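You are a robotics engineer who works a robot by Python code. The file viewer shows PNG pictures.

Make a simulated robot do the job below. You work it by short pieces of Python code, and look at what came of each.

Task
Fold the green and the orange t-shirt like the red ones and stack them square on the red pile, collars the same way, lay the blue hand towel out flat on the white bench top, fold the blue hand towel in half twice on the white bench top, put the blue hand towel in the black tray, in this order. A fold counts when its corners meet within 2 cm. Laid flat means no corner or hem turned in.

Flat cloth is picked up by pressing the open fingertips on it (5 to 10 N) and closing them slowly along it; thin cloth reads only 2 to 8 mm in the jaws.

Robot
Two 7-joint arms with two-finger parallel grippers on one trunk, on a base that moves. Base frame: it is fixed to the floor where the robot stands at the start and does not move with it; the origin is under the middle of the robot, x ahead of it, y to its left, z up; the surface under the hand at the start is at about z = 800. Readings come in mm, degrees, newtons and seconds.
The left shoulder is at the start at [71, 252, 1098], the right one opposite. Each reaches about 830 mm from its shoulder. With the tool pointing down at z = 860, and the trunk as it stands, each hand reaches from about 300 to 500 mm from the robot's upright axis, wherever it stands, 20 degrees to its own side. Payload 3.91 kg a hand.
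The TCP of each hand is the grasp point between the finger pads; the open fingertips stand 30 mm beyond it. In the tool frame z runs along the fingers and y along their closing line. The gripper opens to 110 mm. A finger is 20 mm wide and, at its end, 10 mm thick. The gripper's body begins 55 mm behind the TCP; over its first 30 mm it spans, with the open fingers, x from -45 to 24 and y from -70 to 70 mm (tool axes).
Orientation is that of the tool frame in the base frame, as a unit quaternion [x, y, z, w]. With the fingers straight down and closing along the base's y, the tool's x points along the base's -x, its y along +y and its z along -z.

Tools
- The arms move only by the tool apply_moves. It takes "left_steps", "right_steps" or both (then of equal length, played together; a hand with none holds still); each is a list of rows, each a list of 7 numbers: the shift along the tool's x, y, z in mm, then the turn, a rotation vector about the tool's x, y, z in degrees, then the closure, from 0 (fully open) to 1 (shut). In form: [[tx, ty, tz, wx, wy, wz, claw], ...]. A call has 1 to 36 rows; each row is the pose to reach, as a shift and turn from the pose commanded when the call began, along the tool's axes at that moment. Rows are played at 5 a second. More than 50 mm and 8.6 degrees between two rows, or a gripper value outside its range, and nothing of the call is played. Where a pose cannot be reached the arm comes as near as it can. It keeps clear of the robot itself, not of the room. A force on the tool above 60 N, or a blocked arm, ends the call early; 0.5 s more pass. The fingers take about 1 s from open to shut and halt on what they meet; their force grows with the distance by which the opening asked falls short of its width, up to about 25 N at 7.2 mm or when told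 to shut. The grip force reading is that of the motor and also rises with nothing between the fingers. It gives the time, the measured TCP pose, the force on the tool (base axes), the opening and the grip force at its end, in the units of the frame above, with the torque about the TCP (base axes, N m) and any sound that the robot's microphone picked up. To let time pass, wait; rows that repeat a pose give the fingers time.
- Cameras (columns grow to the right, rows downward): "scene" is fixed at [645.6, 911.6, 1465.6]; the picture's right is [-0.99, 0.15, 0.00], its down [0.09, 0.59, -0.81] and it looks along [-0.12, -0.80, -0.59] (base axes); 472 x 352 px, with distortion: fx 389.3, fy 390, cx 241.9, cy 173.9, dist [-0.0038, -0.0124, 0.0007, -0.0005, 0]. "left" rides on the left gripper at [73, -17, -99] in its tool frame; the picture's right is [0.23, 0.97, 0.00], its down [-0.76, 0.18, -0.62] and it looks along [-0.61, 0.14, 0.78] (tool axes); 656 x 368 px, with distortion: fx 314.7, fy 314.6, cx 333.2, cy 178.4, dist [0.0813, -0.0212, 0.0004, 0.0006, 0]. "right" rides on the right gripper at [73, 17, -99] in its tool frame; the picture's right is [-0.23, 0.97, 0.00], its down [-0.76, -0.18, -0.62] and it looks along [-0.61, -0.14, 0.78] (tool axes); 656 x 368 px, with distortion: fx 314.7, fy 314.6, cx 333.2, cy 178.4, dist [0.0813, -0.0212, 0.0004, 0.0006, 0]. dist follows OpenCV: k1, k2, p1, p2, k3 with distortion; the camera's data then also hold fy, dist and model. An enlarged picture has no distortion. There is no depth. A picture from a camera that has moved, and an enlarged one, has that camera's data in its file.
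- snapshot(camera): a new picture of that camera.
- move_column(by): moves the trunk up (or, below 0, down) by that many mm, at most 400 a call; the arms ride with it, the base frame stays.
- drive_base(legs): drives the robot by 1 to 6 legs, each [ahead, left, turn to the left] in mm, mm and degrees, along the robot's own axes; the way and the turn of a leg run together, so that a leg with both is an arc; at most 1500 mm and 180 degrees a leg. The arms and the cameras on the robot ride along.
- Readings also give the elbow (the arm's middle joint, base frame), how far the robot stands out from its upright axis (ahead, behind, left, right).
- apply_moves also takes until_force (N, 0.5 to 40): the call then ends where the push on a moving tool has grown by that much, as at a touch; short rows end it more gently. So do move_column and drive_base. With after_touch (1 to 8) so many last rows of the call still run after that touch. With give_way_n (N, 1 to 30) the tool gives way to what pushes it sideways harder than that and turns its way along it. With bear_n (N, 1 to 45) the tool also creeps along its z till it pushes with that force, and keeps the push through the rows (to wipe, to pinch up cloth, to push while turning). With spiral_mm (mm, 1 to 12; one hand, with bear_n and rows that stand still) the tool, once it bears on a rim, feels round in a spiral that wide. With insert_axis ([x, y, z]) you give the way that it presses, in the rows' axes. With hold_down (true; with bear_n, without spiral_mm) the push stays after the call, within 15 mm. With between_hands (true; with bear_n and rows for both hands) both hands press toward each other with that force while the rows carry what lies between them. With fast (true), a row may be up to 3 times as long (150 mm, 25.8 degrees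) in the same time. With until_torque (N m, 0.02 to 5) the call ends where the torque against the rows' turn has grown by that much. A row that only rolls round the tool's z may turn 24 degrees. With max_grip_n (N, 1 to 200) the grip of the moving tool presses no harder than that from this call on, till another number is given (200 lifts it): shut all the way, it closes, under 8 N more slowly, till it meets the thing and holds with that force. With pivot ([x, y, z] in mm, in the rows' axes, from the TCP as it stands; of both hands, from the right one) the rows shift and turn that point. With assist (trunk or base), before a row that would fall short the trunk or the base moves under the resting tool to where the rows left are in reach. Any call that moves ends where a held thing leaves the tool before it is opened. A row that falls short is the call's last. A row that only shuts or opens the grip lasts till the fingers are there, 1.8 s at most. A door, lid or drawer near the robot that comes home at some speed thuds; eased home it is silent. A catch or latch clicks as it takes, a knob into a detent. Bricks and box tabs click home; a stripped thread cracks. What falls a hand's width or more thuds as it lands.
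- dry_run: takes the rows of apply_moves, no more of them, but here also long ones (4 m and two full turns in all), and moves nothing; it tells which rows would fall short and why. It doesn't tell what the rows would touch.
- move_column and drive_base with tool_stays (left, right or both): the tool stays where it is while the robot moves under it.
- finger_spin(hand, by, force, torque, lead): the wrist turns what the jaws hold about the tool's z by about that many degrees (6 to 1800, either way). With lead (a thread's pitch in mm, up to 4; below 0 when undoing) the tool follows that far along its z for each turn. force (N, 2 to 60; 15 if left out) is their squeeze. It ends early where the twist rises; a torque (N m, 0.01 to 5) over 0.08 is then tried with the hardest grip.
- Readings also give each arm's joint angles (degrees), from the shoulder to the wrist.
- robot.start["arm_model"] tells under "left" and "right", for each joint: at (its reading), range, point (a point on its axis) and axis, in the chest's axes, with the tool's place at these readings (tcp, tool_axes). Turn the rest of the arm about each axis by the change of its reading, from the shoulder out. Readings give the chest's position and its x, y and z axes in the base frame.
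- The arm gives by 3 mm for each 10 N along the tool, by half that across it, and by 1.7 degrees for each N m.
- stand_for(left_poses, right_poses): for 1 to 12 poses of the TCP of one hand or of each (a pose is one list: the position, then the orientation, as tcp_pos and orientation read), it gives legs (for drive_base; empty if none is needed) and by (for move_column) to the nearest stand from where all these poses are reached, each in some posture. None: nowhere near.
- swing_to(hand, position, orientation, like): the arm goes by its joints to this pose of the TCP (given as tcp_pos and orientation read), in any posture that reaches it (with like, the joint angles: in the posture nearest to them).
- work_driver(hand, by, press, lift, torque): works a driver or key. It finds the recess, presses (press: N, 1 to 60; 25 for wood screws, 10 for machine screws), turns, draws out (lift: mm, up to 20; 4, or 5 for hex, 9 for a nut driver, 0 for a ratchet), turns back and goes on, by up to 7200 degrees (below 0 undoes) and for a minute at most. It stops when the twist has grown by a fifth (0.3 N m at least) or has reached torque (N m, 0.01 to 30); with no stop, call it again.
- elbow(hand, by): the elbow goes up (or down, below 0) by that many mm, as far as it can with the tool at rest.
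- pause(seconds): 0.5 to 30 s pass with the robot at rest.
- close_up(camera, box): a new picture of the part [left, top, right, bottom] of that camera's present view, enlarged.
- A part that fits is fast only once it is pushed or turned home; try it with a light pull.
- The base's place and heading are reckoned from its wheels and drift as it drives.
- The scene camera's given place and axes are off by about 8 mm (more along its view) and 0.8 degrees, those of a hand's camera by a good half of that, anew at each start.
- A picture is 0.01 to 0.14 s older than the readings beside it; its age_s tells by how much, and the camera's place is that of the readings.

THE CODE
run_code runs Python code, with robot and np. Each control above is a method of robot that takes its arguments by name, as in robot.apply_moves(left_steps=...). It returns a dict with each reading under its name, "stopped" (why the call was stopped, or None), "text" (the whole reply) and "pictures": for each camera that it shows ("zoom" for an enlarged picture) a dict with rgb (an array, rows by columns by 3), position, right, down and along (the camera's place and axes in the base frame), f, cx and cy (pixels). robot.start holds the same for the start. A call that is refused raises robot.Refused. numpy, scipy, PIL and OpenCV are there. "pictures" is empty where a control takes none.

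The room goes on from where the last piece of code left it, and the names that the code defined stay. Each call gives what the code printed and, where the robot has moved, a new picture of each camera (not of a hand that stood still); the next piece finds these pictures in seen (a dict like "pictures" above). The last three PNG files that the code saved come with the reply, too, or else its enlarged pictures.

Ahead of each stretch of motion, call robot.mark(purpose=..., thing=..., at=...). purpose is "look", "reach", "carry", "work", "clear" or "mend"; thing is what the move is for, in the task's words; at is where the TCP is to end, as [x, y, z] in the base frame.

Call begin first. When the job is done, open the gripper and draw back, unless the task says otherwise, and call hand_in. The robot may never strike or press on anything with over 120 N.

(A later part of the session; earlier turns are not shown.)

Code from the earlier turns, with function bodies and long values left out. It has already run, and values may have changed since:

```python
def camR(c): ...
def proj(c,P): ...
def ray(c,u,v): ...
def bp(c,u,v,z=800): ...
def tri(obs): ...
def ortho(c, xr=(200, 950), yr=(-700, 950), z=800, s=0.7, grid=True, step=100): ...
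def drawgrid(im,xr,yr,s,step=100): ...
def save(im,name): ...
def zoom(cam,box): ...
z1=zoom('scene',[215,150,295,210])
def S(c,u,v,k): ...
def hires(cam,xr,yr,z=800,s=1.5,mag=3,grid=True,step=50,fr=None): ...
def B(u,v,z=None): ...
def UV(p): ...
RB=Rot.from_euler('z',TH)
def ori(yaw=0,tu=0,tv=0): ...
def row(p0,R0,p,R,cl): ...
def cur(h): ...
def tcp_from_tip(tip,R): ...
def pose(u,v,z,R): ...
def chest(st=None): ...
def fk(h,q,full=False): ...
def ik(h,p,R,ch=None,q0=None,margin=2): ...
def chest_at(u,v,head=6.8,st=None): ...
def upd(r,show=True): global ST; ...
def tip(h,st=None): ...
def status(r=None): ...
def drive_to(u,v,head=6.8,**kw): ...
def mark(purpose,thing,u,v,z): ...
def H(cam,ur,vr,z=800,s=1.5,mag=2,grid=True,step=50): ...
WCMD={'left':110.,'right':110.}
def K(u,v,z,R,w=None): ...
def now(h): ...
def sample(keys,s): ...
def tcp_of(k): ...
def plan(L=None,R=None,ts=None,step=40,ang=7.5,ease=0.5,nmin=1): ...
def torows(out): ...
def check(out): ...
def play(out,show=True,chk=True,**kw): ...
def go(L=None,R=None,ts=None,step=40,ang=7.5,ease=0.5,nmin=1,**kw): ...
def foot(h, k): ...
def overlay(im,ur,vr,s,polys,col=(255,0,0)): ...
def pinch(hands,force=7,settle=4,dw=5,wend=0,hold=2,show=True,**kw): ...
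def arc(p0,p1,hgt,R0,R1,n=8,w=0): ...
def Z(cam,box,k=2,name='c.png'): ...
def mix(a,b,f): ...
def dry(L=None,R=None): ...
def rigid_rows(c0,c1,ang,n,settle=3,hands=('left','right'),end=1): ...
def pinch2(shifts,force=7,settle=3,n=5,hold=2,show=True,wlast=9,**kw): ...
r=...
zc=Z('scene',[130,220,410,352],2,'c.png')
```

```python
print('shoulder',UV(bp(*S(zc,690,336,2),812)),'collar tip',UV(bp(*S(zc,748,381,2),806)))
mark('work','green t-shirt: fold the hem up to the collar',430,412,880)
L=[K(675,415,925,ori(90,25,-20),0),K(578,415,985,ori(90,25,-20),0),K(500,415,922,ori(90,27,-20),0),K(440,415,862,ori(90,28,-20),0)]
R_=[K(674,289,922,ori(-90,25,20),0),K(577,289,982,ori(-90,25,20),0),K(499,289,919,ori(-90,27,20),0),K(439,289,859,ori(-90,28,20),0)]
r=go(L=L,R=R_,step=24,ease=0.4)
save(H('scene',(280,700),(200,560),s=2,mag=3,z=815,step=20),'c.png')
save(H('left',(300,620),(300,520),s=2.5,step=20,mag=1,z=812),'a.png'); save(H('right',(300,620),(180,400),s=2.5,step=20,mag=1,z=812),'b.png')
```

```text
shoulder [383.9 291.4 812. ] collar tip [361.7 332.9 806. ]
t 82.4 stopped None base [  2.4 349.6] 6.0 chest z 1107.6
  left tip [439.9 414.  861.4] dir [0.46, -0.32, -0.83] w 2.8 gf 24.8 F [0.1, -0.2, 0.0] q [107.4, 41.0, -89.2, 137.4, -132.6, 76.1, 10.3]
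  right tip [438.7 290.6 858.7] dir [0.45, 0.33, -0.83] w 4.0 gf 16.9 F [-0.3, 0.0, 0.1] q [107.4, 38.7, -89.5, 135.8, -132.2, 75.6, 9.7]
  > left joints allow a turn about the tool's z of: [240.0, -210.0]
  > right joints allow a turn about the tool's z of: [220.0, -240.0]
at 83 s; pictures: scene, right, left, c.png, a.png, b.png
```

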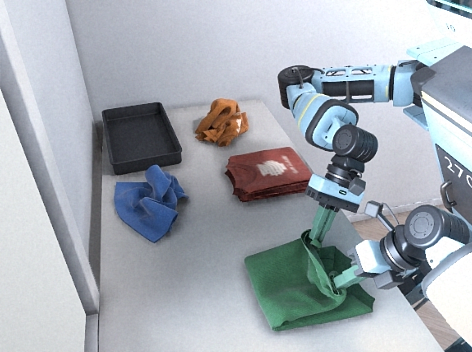

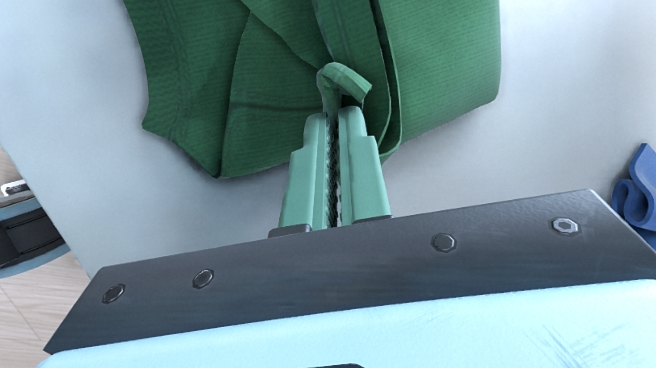

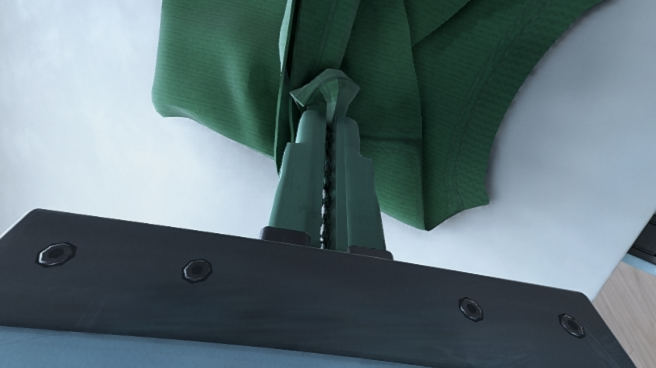

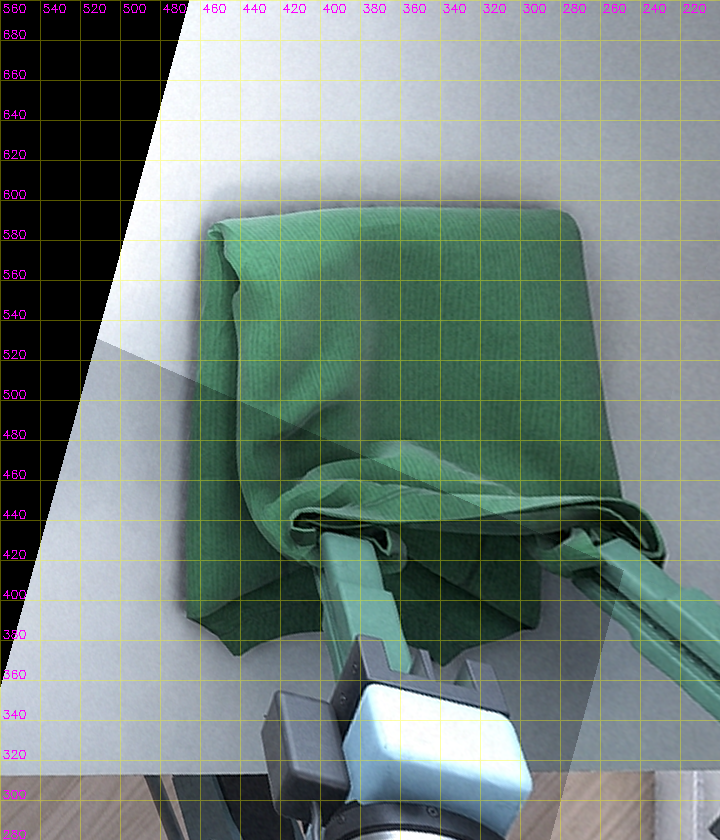

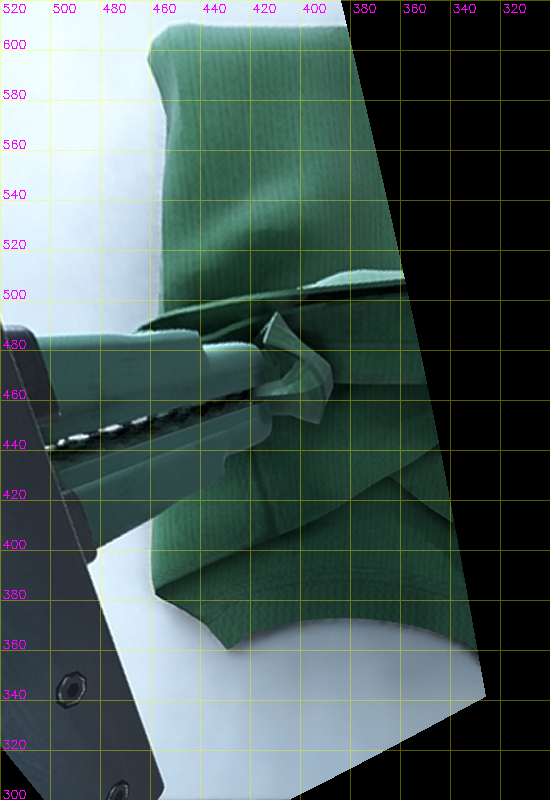

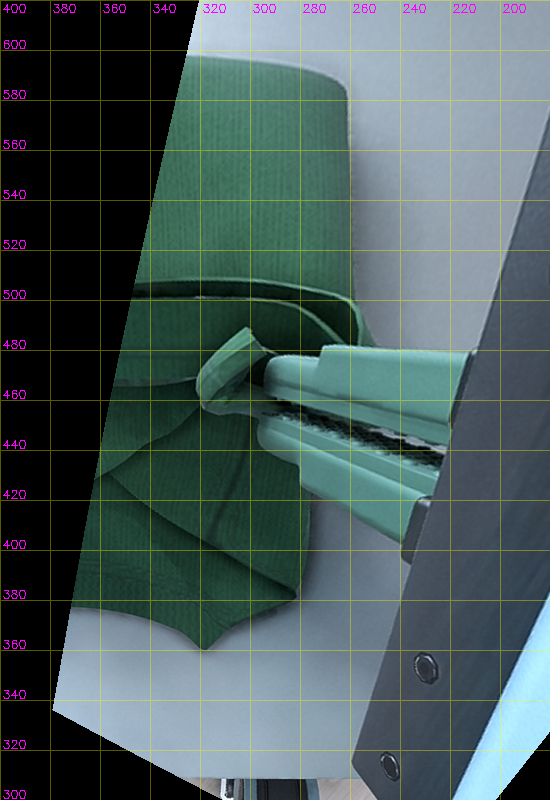

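```python
mark('work','green t-shirt: fold the hem up to the collar',405,440,855)
r=go(L=[K(430,425,845,ori(90,28,-20),0),K(416,432,830,ori(90,28,-20),0)],R=[K(429,301,842,ori(-90,28,20),0),K(415,307,827,ori(-90,28,20),0)],step=12,show=False)
mark('clear','green t-shirt: let go of the hem',360,440,900)
o={'left':[K(414,432,833,ori(90,28,-20),18),K(404,432,834,ori(90,25,-20),18),K(390,432,836,ori(90,21,-20),18),K(375,432,841,ori(90,17,-20),18),K(363,432,853,ori(90,13,-20),18),K(358,432,872,ori(90,10,-20),18)],
   'right':[K(413,307,830,ori(-90,28,20),18),K(403,307,831,ori(-90,25,20),18),K(389,307,833,ori(-90,21,20),18),K(374,307,838,ori(-90,17,20),18),K(362,307,850,ori(-90,13,20),18),K(357,307,869,ori(-90,10,20),18)]}
r=play(o)
save(H('scene',(280,700),(200,560),s=2,mag=3,z=820,step=20),'c.png')
za=Z('scene',[230,225,390,345],2,'a.png')
```

```text
t 85.5 stopped None base [  2.4 349.6] 6.0 chest z 1108.1
  left tip [357.6 432.  871.8] dir [0.17, -0.34, -0.92] w 17.6 gf 0.1 F [0.1, 0.0, 0.1] q [110.0, 45.4, -85.5, 143.3, -109.3, 75.7, 8.8]
  right tip [356.9 306.2 869.7] dir [0.17, 0.34, -0.92] w 18.0 gf 0.1 F [-0.5, -0.2, -0.1] q [108.4, 35.5, -84.6, 139.1, -111.2, 78.5, 12.7]
  > left joints allow a turn about the tool's z of: [190.0, -170.0]
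  > right joints allow a turn about the tool's z of: [180.0, -220.0]
at 86 s; pictures: scene, right, left, c.png, a.png
```

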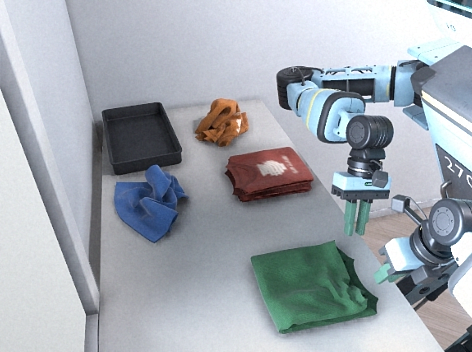

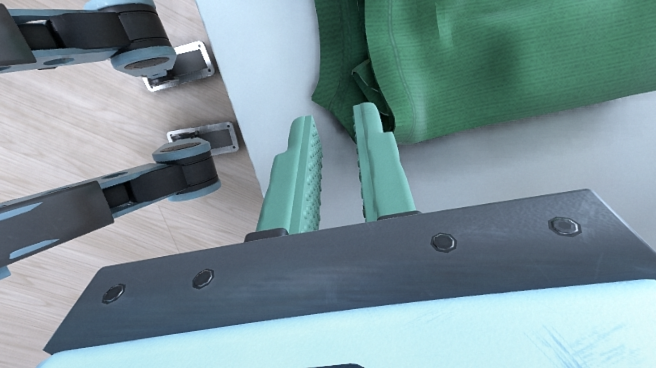

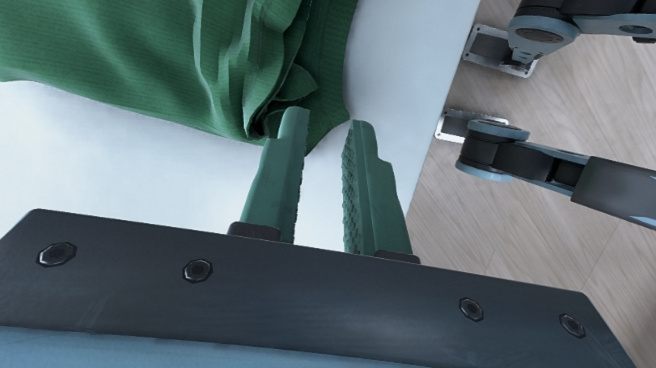

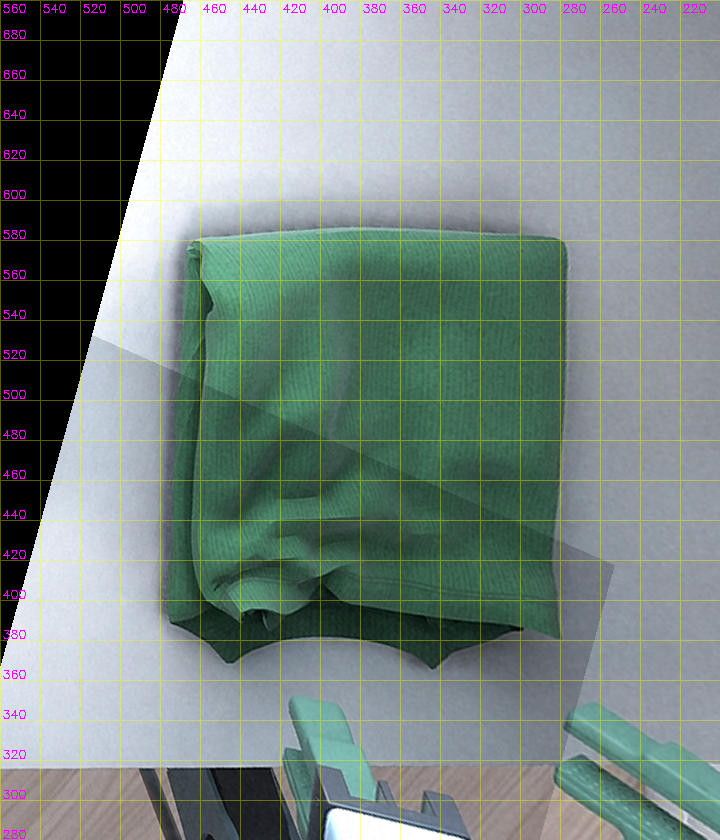

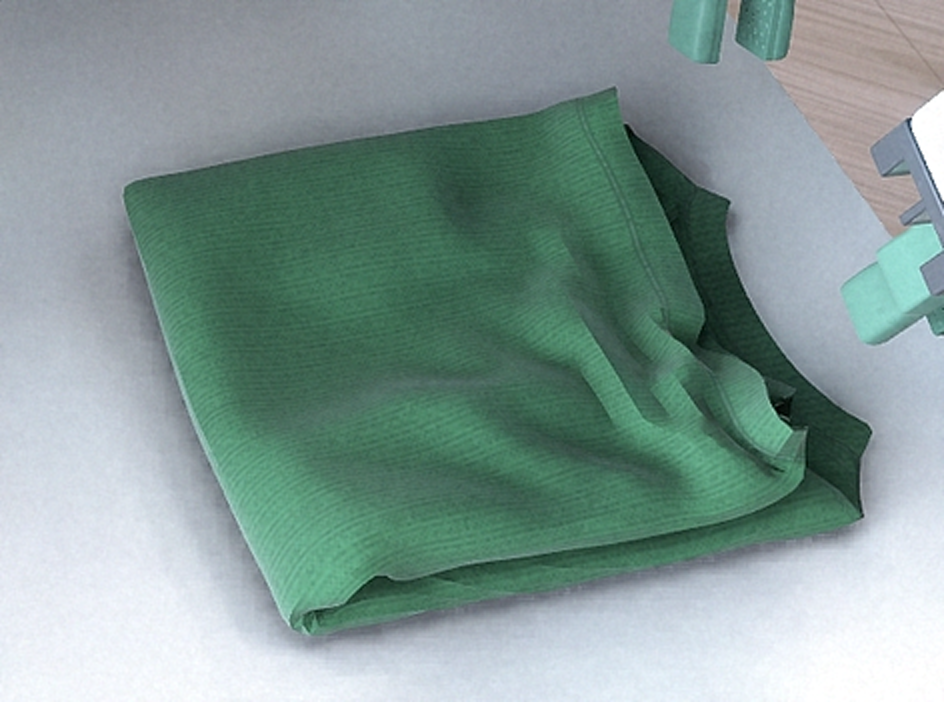

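```python
zl=Z('left',[150,0,390,180],1.5,'a.png'); zs=Z('scene',[335,275,385,325],1.5,'b.png'); zr=Z('right',[280,30,480,180],1.5,'c.png')
```

```text
at 86 s; pictures: a.png, b.png, c.png
```

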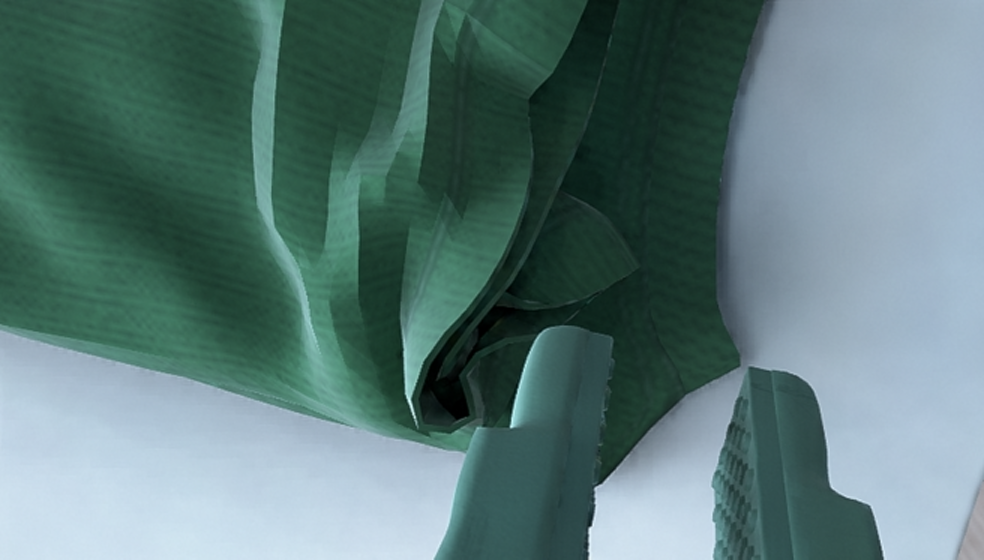

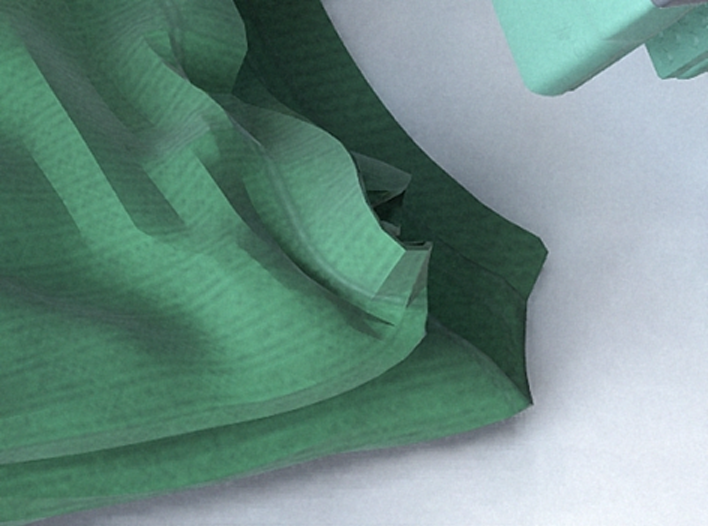

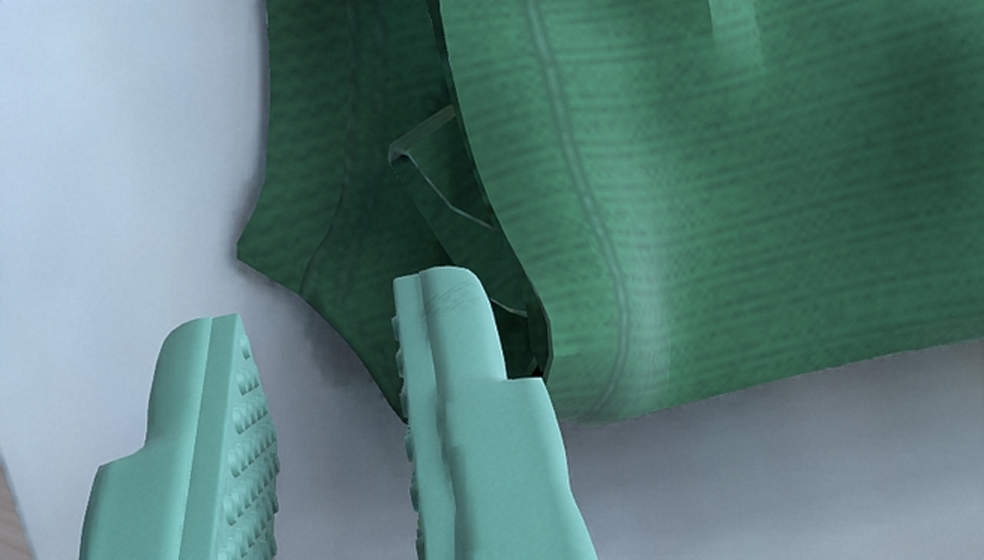

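```python
def T(*obs):
    P,e=tri([S(*o) for o in obs]); return UV(P),e
print('hem L',T((zl,420,428,1.5),(zs,430,247,1.5)))
print('flap tip L',T((zl,638,268,1.5),(zs,410,176,1.5)))
print('collar L',T((zl,740,362,1.5),(zs,547,255,1.5)))
print('shoulder L',T((zl,598,487,1.5),(zs,532,405,1.5)))
print('hem R',T((zr,548,385,1.5),(za,616,88,2)))
print('shoulder R',T((zr,405,422,1.5),(za,628,126,2)))
print('collar R',T((zr,238,252,1.5),(za,729,200,2)))
```

```text
hem L (array([404.1, 453.9, 844.4]), [1.9, 1.9])
flap tip L (array([378.1, 417.9, 808. ]), [0.0, 0.0])
collar L (array([353.6, 432.5, 793.8]), [0.2, 0.2])
shoulder L (array([377.8, 465.8, 801.7]), [0.8, 0.8])
hem R (array([391. , 292.8, 837. ]), [2.1, 2.1])
shoulder R (array([373.7, 283.3, 799.8]), [0.2, 0.2])
collar R (array([350.5, 321.2, 792.1]), [1.9, 1.9])
at 86 s; pictures: none, as the robot has not moved
```

```python
def shifted(c,d):
    c=dict(c); c['position']=c['position']+np.array([d[0],d[1],0.]); return c
dL=bp(*S(zl,740,362,1.5),805)-bp(*S(zs,547,255,1.5),805); dR=bp(*S(zr,238,252,1.5),803)-bp(*S(za,729,200,2),803)
print(UV(dL),UV(dR), UV(bp(*S(zl,740,362,1.5),805)),UV(bp(*S(zr,238,252,1.5),803)))
zs2=shifted(zs,dL); za2=shifted(za,dR)
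print('hem L',T((zl,420,428,1.5),(zs2,430,247,1.5)))
print('hem L2',T((zl,530,97,1.5),(zs2,303,118,1.5)))
print('flap tip L',T((zl,638,268,1.5),(zs2,410,176,1.5)))
print('shoulder L',T((zl,598,487,1.5),(zs2,532,405,1.5)))
print('hem R',T((zr,548,385,1.5),(za2,616,88,2)))
print('shoulder R',T((zr,405,422,1.5),(za2,628,126,2)))
print('nose',UV(bp(*S(za2,135,250,2),817)),UV(bp(*S(shifted(za,dL),272,580,2),817)))
print('red hem',UV(bp(*S(z1,360,525,2),817)),'red shoulder',UV(bp(*S(z1,398,499,2),826)),'tip',UV(bp(*S(z1,236,439,2),821)))
```

```text
[-7.1 -7.6  0. ] [ -3.8 -10.3   0. ] [353.3 431.4 805. ] [351.8 320.4 803. ]
hem L (array([401.5, 451.5, 852.9]), [1.6, 1.6])
hem L2 (array([397. , 398.3, 826.3]), [6.6, 6.6])
flap tip L (array([376.8, 417.2, 818.7]), [0.2, 0.2])
shoulder L (array([376.4, 463.3, 811.4]), [0.6, 0.6])
hem R (array([390.8, 292.4, 845.2]), [0.7, 0.7])
shoulder R (array([374.2, 283.5, 809.8]), [2.3, 2.3])
nose [579.7 295.6 817. ] [572.2 436.9 817. ]
red hem [532.1  67.9 817. ] red shoulder [524.5  71.9 826. ] tip [552.4  35.4 821. ]
at 86 s; pictures: none, as the robot has not moved
```

```python
mark('mend','green t-shirt: bring the hem level with the shoulders',392,447,858)
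r=go(L=[K(391,432,864,ori(90,18,-20),30),K(405,436,833,ori(90,24,-20),30)],R=[K(385,305,860,ori(-90,18,20),30),K(399,305,828,ori(-90,24,20),30)],step=14)
if r:
    zl=Z('left',[180,20,480,190],1.5,'a.png'); zs=Z('scene',[290,225,390,325],1.5,'c.png'); zr=Z('right',[180,20,480,190],1.5,'b.png')
```

```text
t 87.2 stopped None base [  2.4 349.6] 6.0 chest z 1108.3
  left tip [405.3 435.8 832.6] dir [0.39, -0.33, -0.86] w 29.6 gf 0.1 F [-0.1, -0.1, 0.3] q [103.9, 46.0, -91.8, 141.5, -133.7, 73.6, 10.4]
  right tip [398.7 305.3 827.4] dir [0.4, 0.33, -0.86] w 30.0 gf 0.1 F [-0.6, 0.0, 0.2] q [103.5, 35.6, -92.7, 138.0, -135.8, 77.4, 14.0]
  > left joints allow a turn about the tool's z of: [230.0, -210.0]
  > right joints allow a turn about the tool's z of: [210.0, -250.0]
at 87 s; pictures: scene, right, left, a.png, c.png, b.png
```

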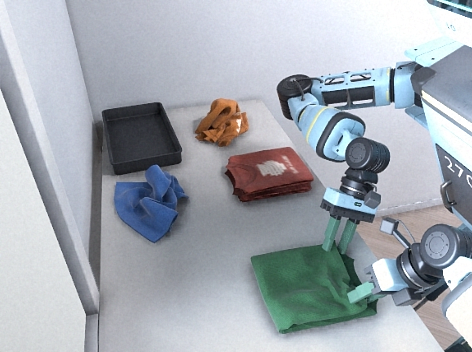

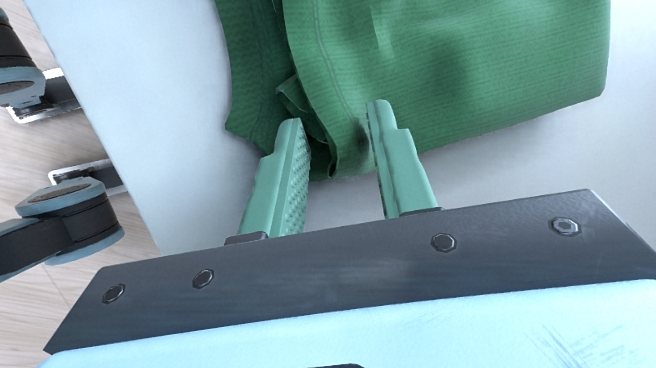

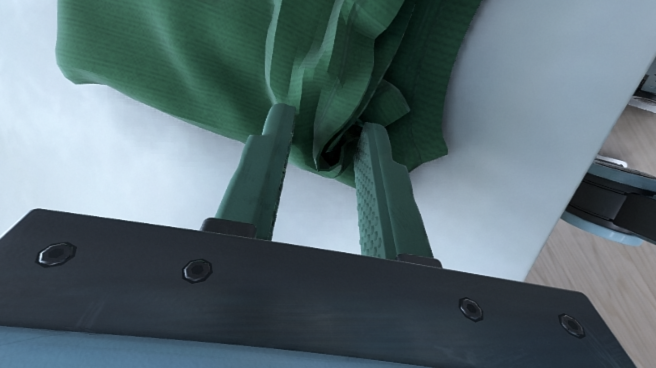

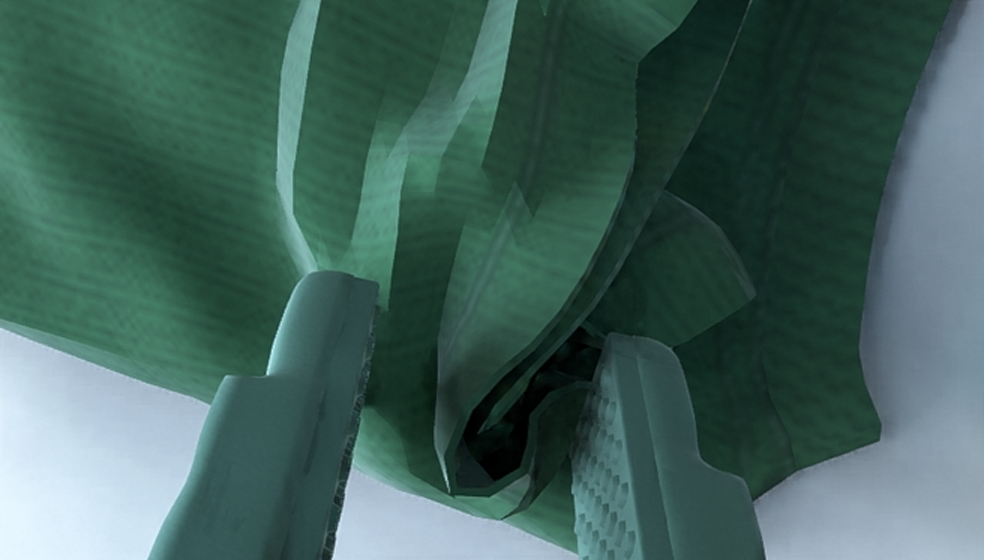

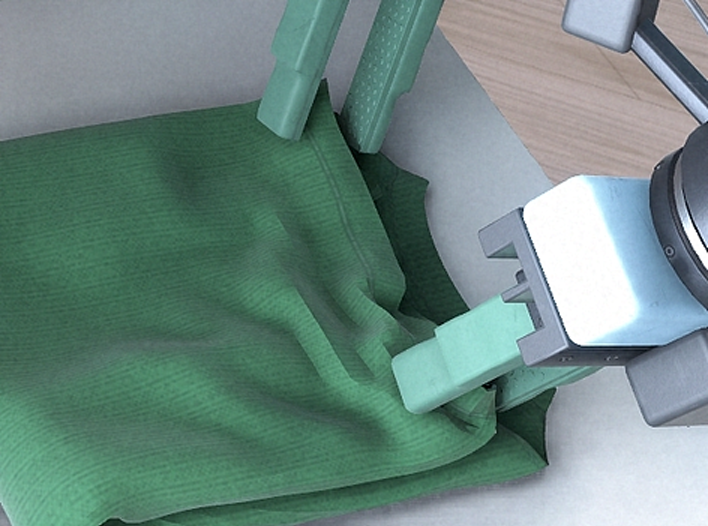

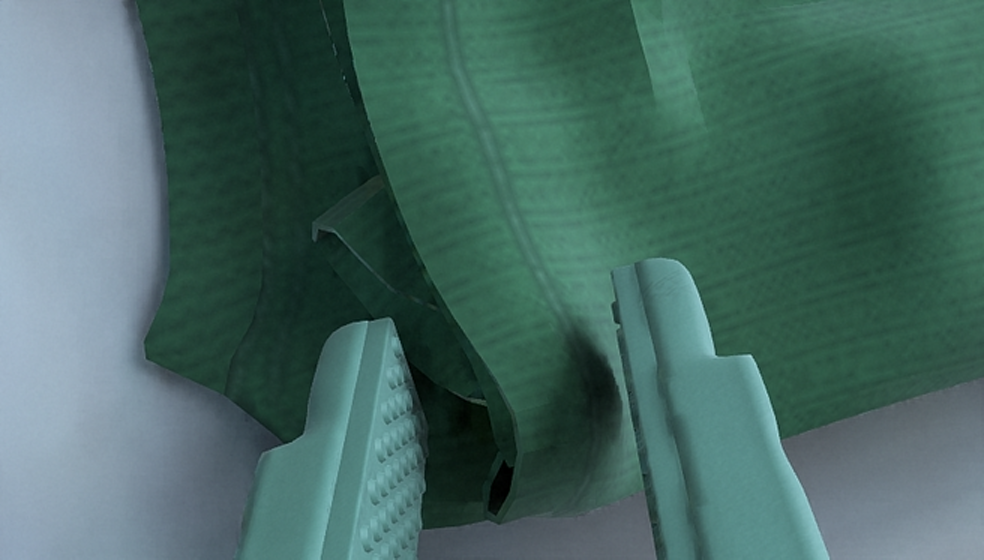

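```python
def shut(hands,ws=(18,9,0,0),show=False):
    o={h:[K(*now(h)[0],now(h)[1],w) for w in ws] for h in hands}
    return play(o,show=show,chk=False)
shut(['left','right'])
r=go(L=[K(398,439,848,ori(90,20,-20),0),K(385,442,838,ori(90,19,-20),0),K(376,444,823,ori(90,19,-20),0)],R=[K(393,303,843,ori(-90,20,20),0),K(382,301,834,ori(-90,19,20),0),K(374,300,820,ori(-90,19,20),0)],step=9,ease=0.3)
if r:
    save(H('scene',(280,700),(200,560),s=2,mag=3,z=815,step=20),'c.png')
```

```text
t 91.5 stopped None base [  2.4 349.6] 6.0 chest z 1108.3
  left tip [378.4 443.6 822.6] dir [0.32, -0.34, -0.89] w 3.6 gf 22.9 F [0.1, -0.4, 0.5] q [102.3, 48.0, -91.8, 143.8, -130.7, 73.4, 9.5]
  right tip [374.8 299.7 820.3] dir [0.32, 0.34, -0.89] w 3.6 gf 25.5 F [0.0, 0.3, 0.5] q [102.1, 36.9, -92.0, 139.7, -131.8, 77.0, 14.0]
  > left joints allow a turn about the tool's z of: [0.0, 0.0]
  > right joints allow a turn about the tool's z of: [200.0, -250.0]
at 91 s; pictures: scene, right, left, c.png
```

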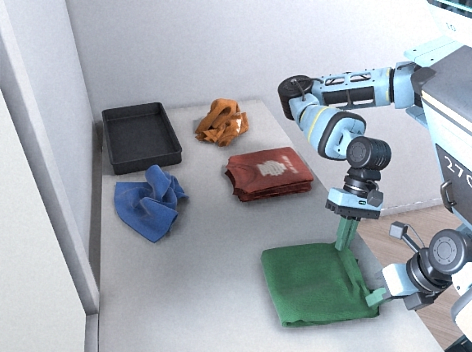

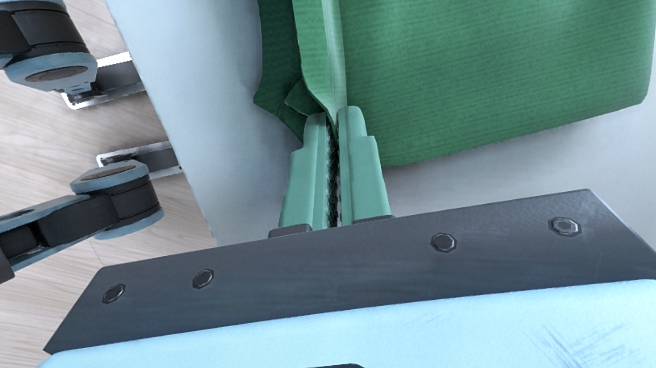

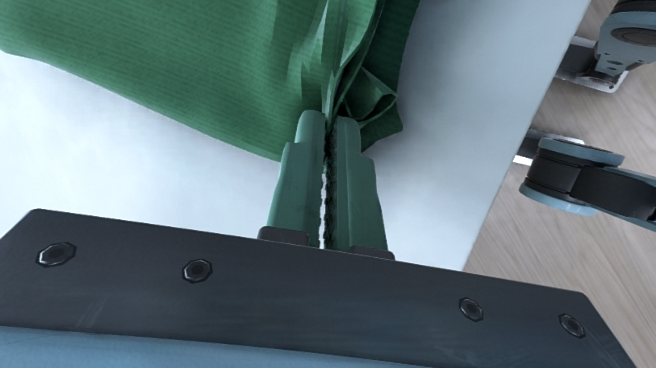

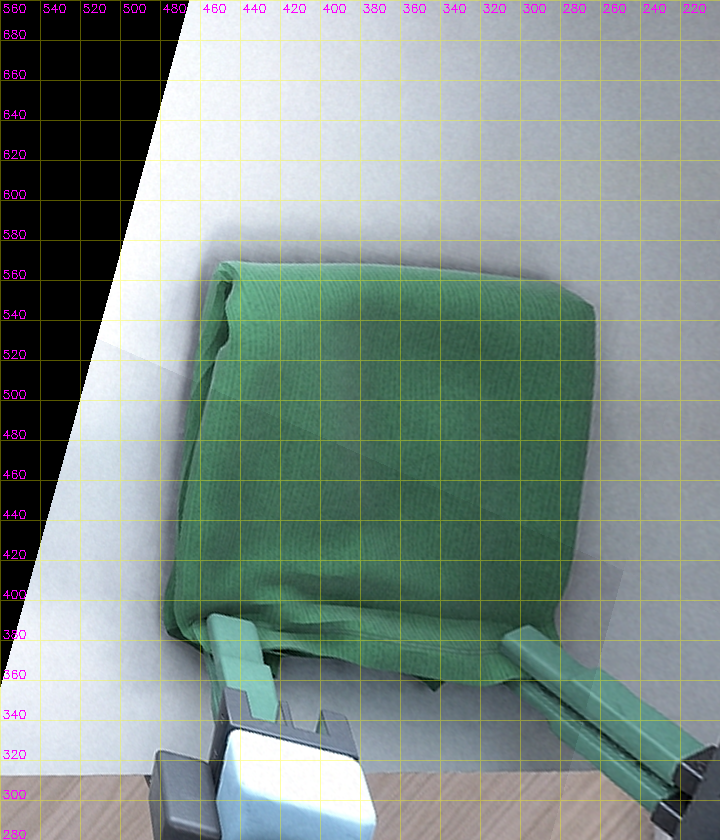

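```python
mark('clear','green t-shirt: let go of the hem',358,444,880)
o={'left':[K(377,444,824,ori(90,17,-20),14),K(369,444,824,ori(90,14,-20),14),K(361,444,826,ori(90,11,-20),14),K(355,444,835,ori(90,9,-20),14)],
   'right':[K(373,300,822,ori(-90,17,20),14),K(365,300,822,ori(-90,14,20),14),K(357,300,824,ori(-90,11,20),14),K(351,300,833,ori(-90,9,20),14)]}
r=play(o,show=False)
mark('reach','green t-shirt: folded end',548,412,885)
r=go(L=[K(372,442,868,ori(90,7,-20),18),K(470,425,880,ori(88,-2,-20),30),K(550,412,858,ori(86,-10,-20),38)],R=[K(368,299,866,ori(-90,7,20),18),K(464,292,878,ori(-92,-2,20),30),K(542,287,856,ori(-94,-10,20),38)],step=32,ease=0.4)
if r:
    a=overlay(H('left',(440,640),(300,500),s=3.5,step=20,mag=1,z=818),(440,640),(300,500),3.5,foot('left',now('left')))
    b=overlay(H('right',(440,640),(200,400),s=3.5,step=20,mag=1,z=816),(440,640),(200,400),3.5,foot('right',now('right')))
    save(a,'a.png'); save(b,'b.png'); zs=Z('scene',[240,225,400,345],2,'c.png')
```

```text
t 95.3 stopped None base [  2.4 349.6] 6.0 chest z 1107.2
  left tip [550.3 413.  857.6] dir [-0.17, -0.34, -0.92] w 36.8 gf 0.1 F [-0.3, 0.3, 0.1] q [110.9, 27.0, -82.2, 81.9, -78.4, 81.8, -40.2]
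  right tip [542.2 287.2 855.2] dir [-0.17, 0.34, -0.93] w 36.8 gf 0.0 F [-0.5, 0.0, 0.0] q [109.3, 25.5, -80.4, 82.5, -80.5, 83.1, -31.3]
  > left joints allow a turn about the tool's z of: [130.0, -240.0]
  > right joints allow a turn about the tool's z of: [230.0, -140.0]
at 95 s; pictures: scene, right, left, a.png, b.png, c.png
```

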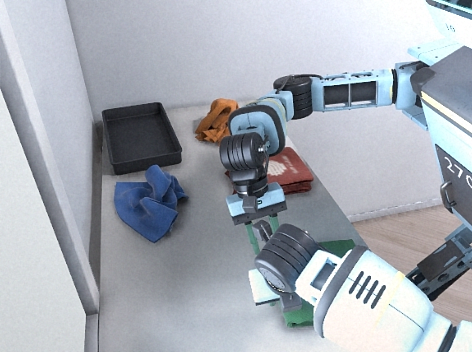

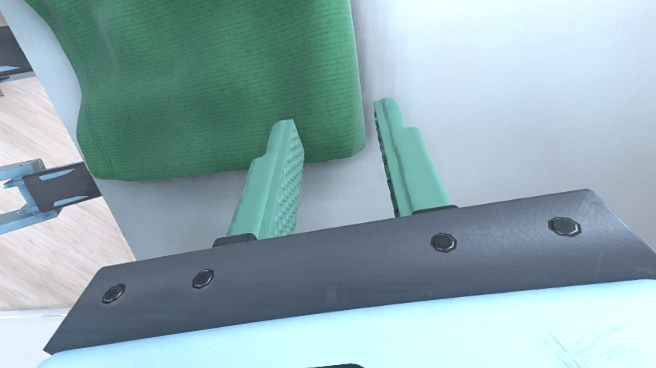

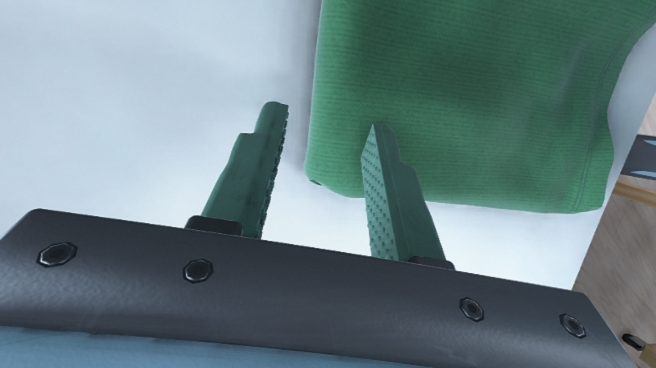

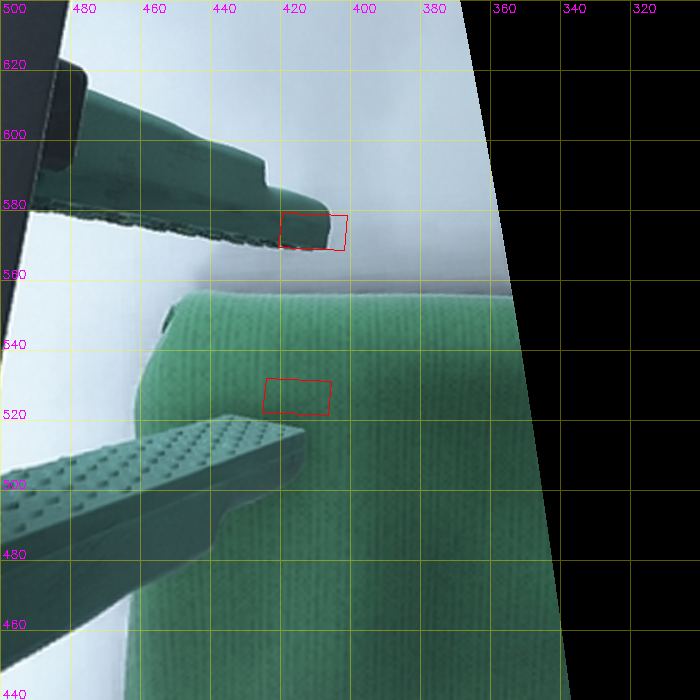

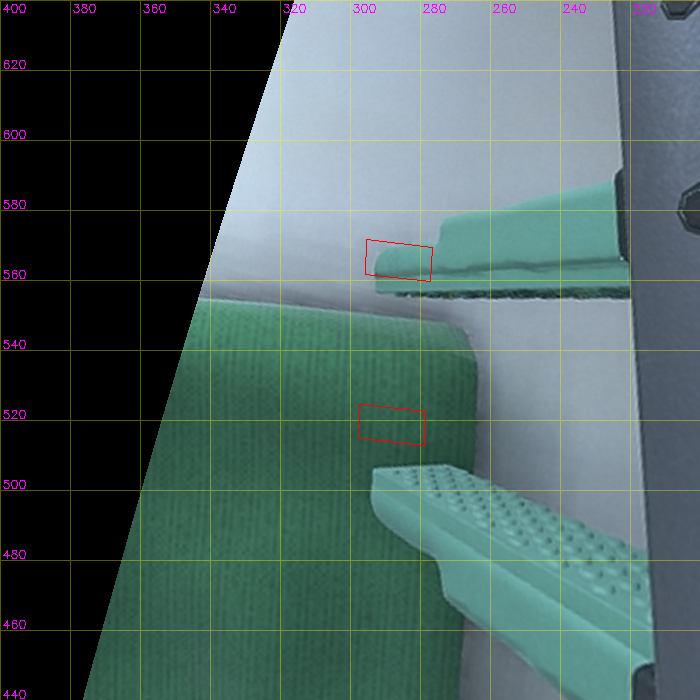

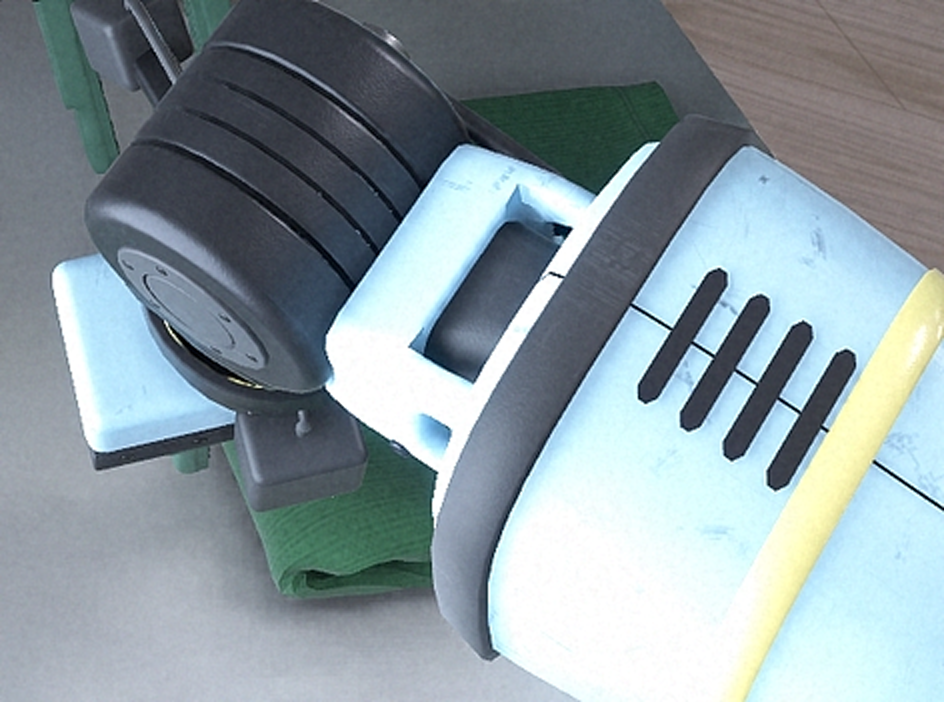

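```python
def scoop(spec,force=8,settle=4,ws=(32,26,20,14,9,0,0,0),wend=7,show=True):
    """spec: {hand:(yaw,tv,t0,t1,side)}; side=+1: the outer finger is the one at +u. The inner fingertip stays put."""
    out={}
    for h,(yaw,tv,t0,t1,side) in spec.items():
        p,R,w0=now(h)
        def nvec(R):
            n=RB.inv().apply(R.apply([0,1,0])); return n*np.sign(n[0])*side
        Pin=p-nvec(R)*w0/2; ks=[(p,R,w0)]*settle
        for w in ws:
            we=max(w,wend); f=(w0-we)/(w0-wend); Rn=ori(yaw,t0+(t1-t0)*f**1.5,tv)
            ks.append((Pin+nvec(Rn)*we/2,Rn,w))
        out[h]=ks
    return play(out,bear_n=force,show=show,chk=False)
mark('reach','green t-shirt: folded end',540,430,842)
r=go(L=[K(541,421,835,ori(88,-10,-20),38),K(540,422,816,ori(88,-10,-20),38)],R=[K(534,296,833,ori(-94,-10,20),38),K(533,296,813,ori(-94,-10,20),38)],step=14,show=False)
r=scoop({'left':(88,-20,-10,-20,1),'right':(-94,20,-10,-20,1)})
zl=Z('left',[180,20,480,190],1.5,'a.png'); zr=Z('right',[180,20,480,190],1.5,'b.png'); zs=Z('scene',[240,225,400,345],2,'c.png')
```

```text
t 99.1 stopped None base [  2.4 349.6] 6.0 chest z 1107.2
  left tip [524.4 418.8 813.4] dir [-0.34, -0.34, -0.88] w 7.2 gf 14.5 F [1.8, -0.6, 7.9] q [105.8, 25.6, -83.0, 77.0, -74.2, 85.0, -42.1]
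  right tip [516.1 300.3 808. ] dir [-0.33, 0.34, -0.88] w 8.4 gf 16.9 F [1.5, -0.1, 7.4] q [104.0, 21.9, -81.2, 76.5, -76.9, 84.9, -34.3]
  > left joints allow a turn about the tool's z of: [130.0, -220.0]
  > right joints allow a turn about the tool's z of: [210.0, -130.0]
at 99 s; pictures: scene, right, left, a.png, b.png, c.png
```

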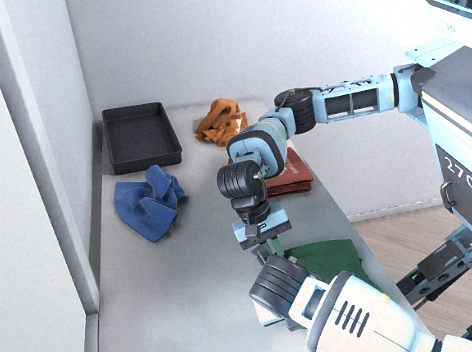

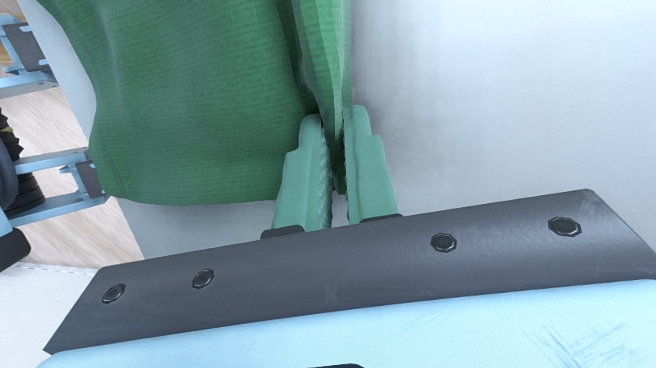

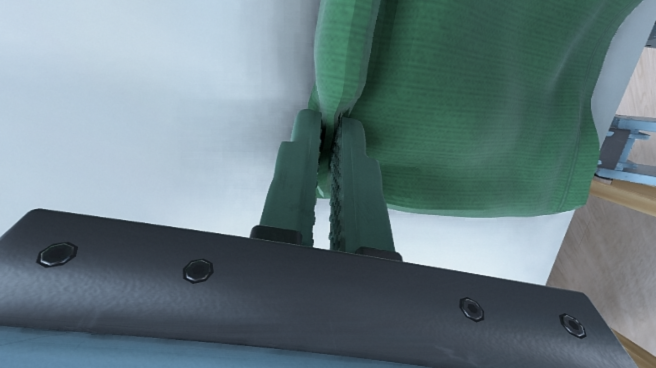

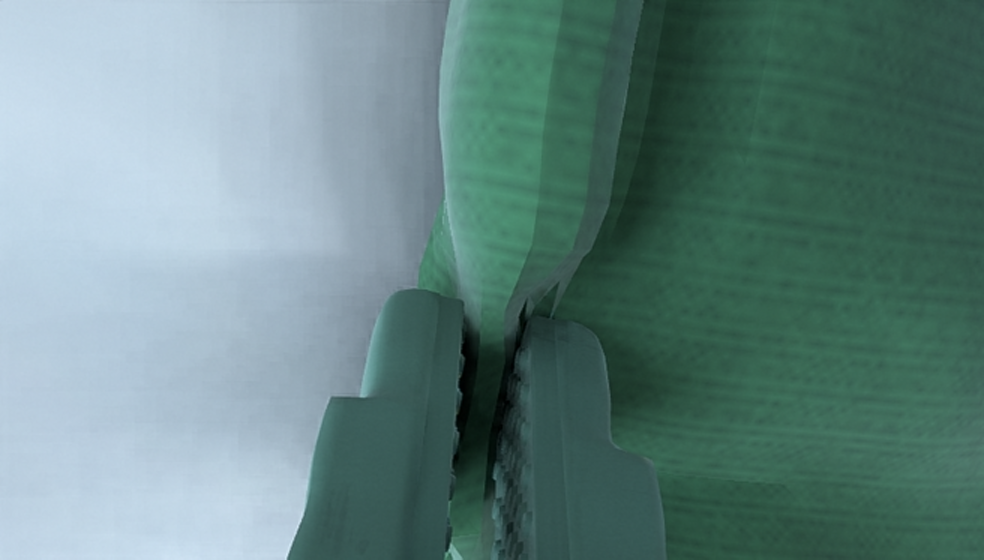

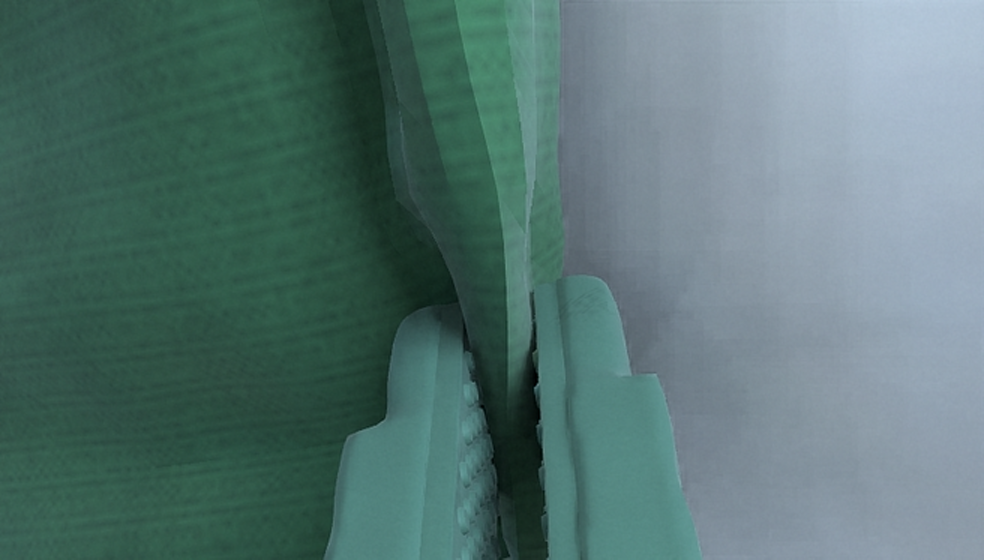

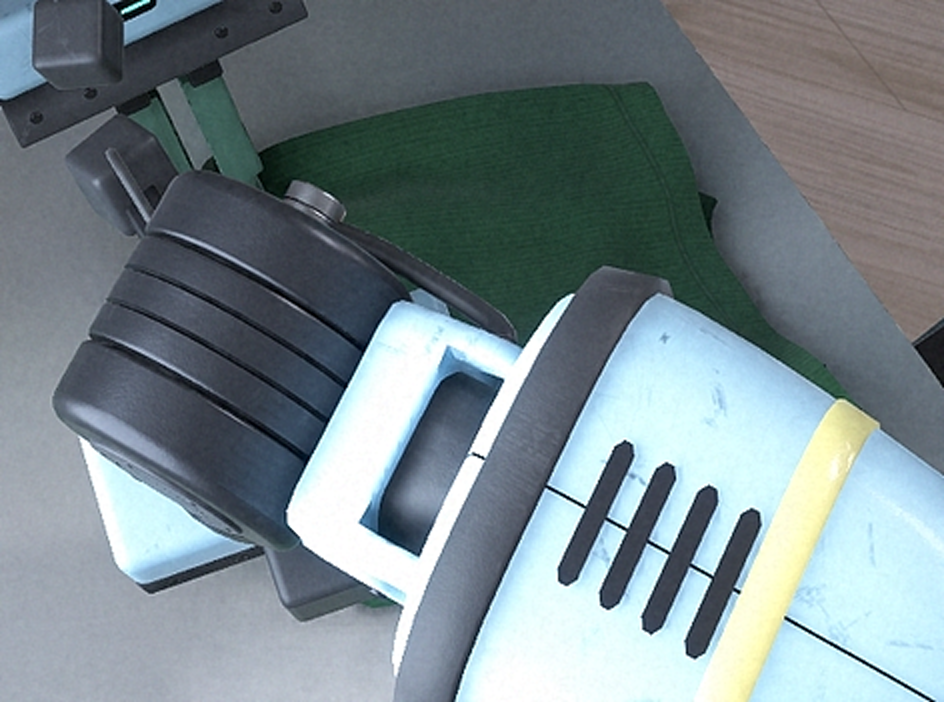

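```python
mark('carry','green t-shirt',500,420,1085)
r=go(L=[K(505,419,860,ori(88,-14,-20),0),K(460,420,960,ori(89,-3,-20),0),K(500,420,1058,ori(90,5,-20),0)],R=[K(498,300,856,ori(-93,-14,20),0),K(457,300,958,ori(-91,-3,20),0),K(500,300,1056,ori(-90,5,20),0)],step=28,ease=0.6)
if r: zs=Z('scene',[240,130,440,330],2,'c.png')
```

```text
t 102.3 stopped None base [  2.4 349.6] 6.0 chest z 1107.4
  left tip [ 497.8  420.6 1054.4] dir [0.09, -0.34, -0.94] w 6.4 gf 12.6 F [-0.1, -0.6, 0.0] q [128.4, 34.1, -72.3, 103.3, -76.4, 89.4, -16.7]
  right tip [ 499.4  300.4 1052.2] dir [0.08, 0.34, -0.94] w 7.6 gf 15.6 F [-0.5, -0.2, -0.5] q [127.0, 28.4, -71.0, 100.1, -78.6, 90.5, -16.0]
  > left joints allow a turn about the tool's z of: [150.0, -190.0]
  > right joints allow a turn about the tool's z of: [190.0, -150.0]
at 102 s; pictures: scene, right, left, c.png
```

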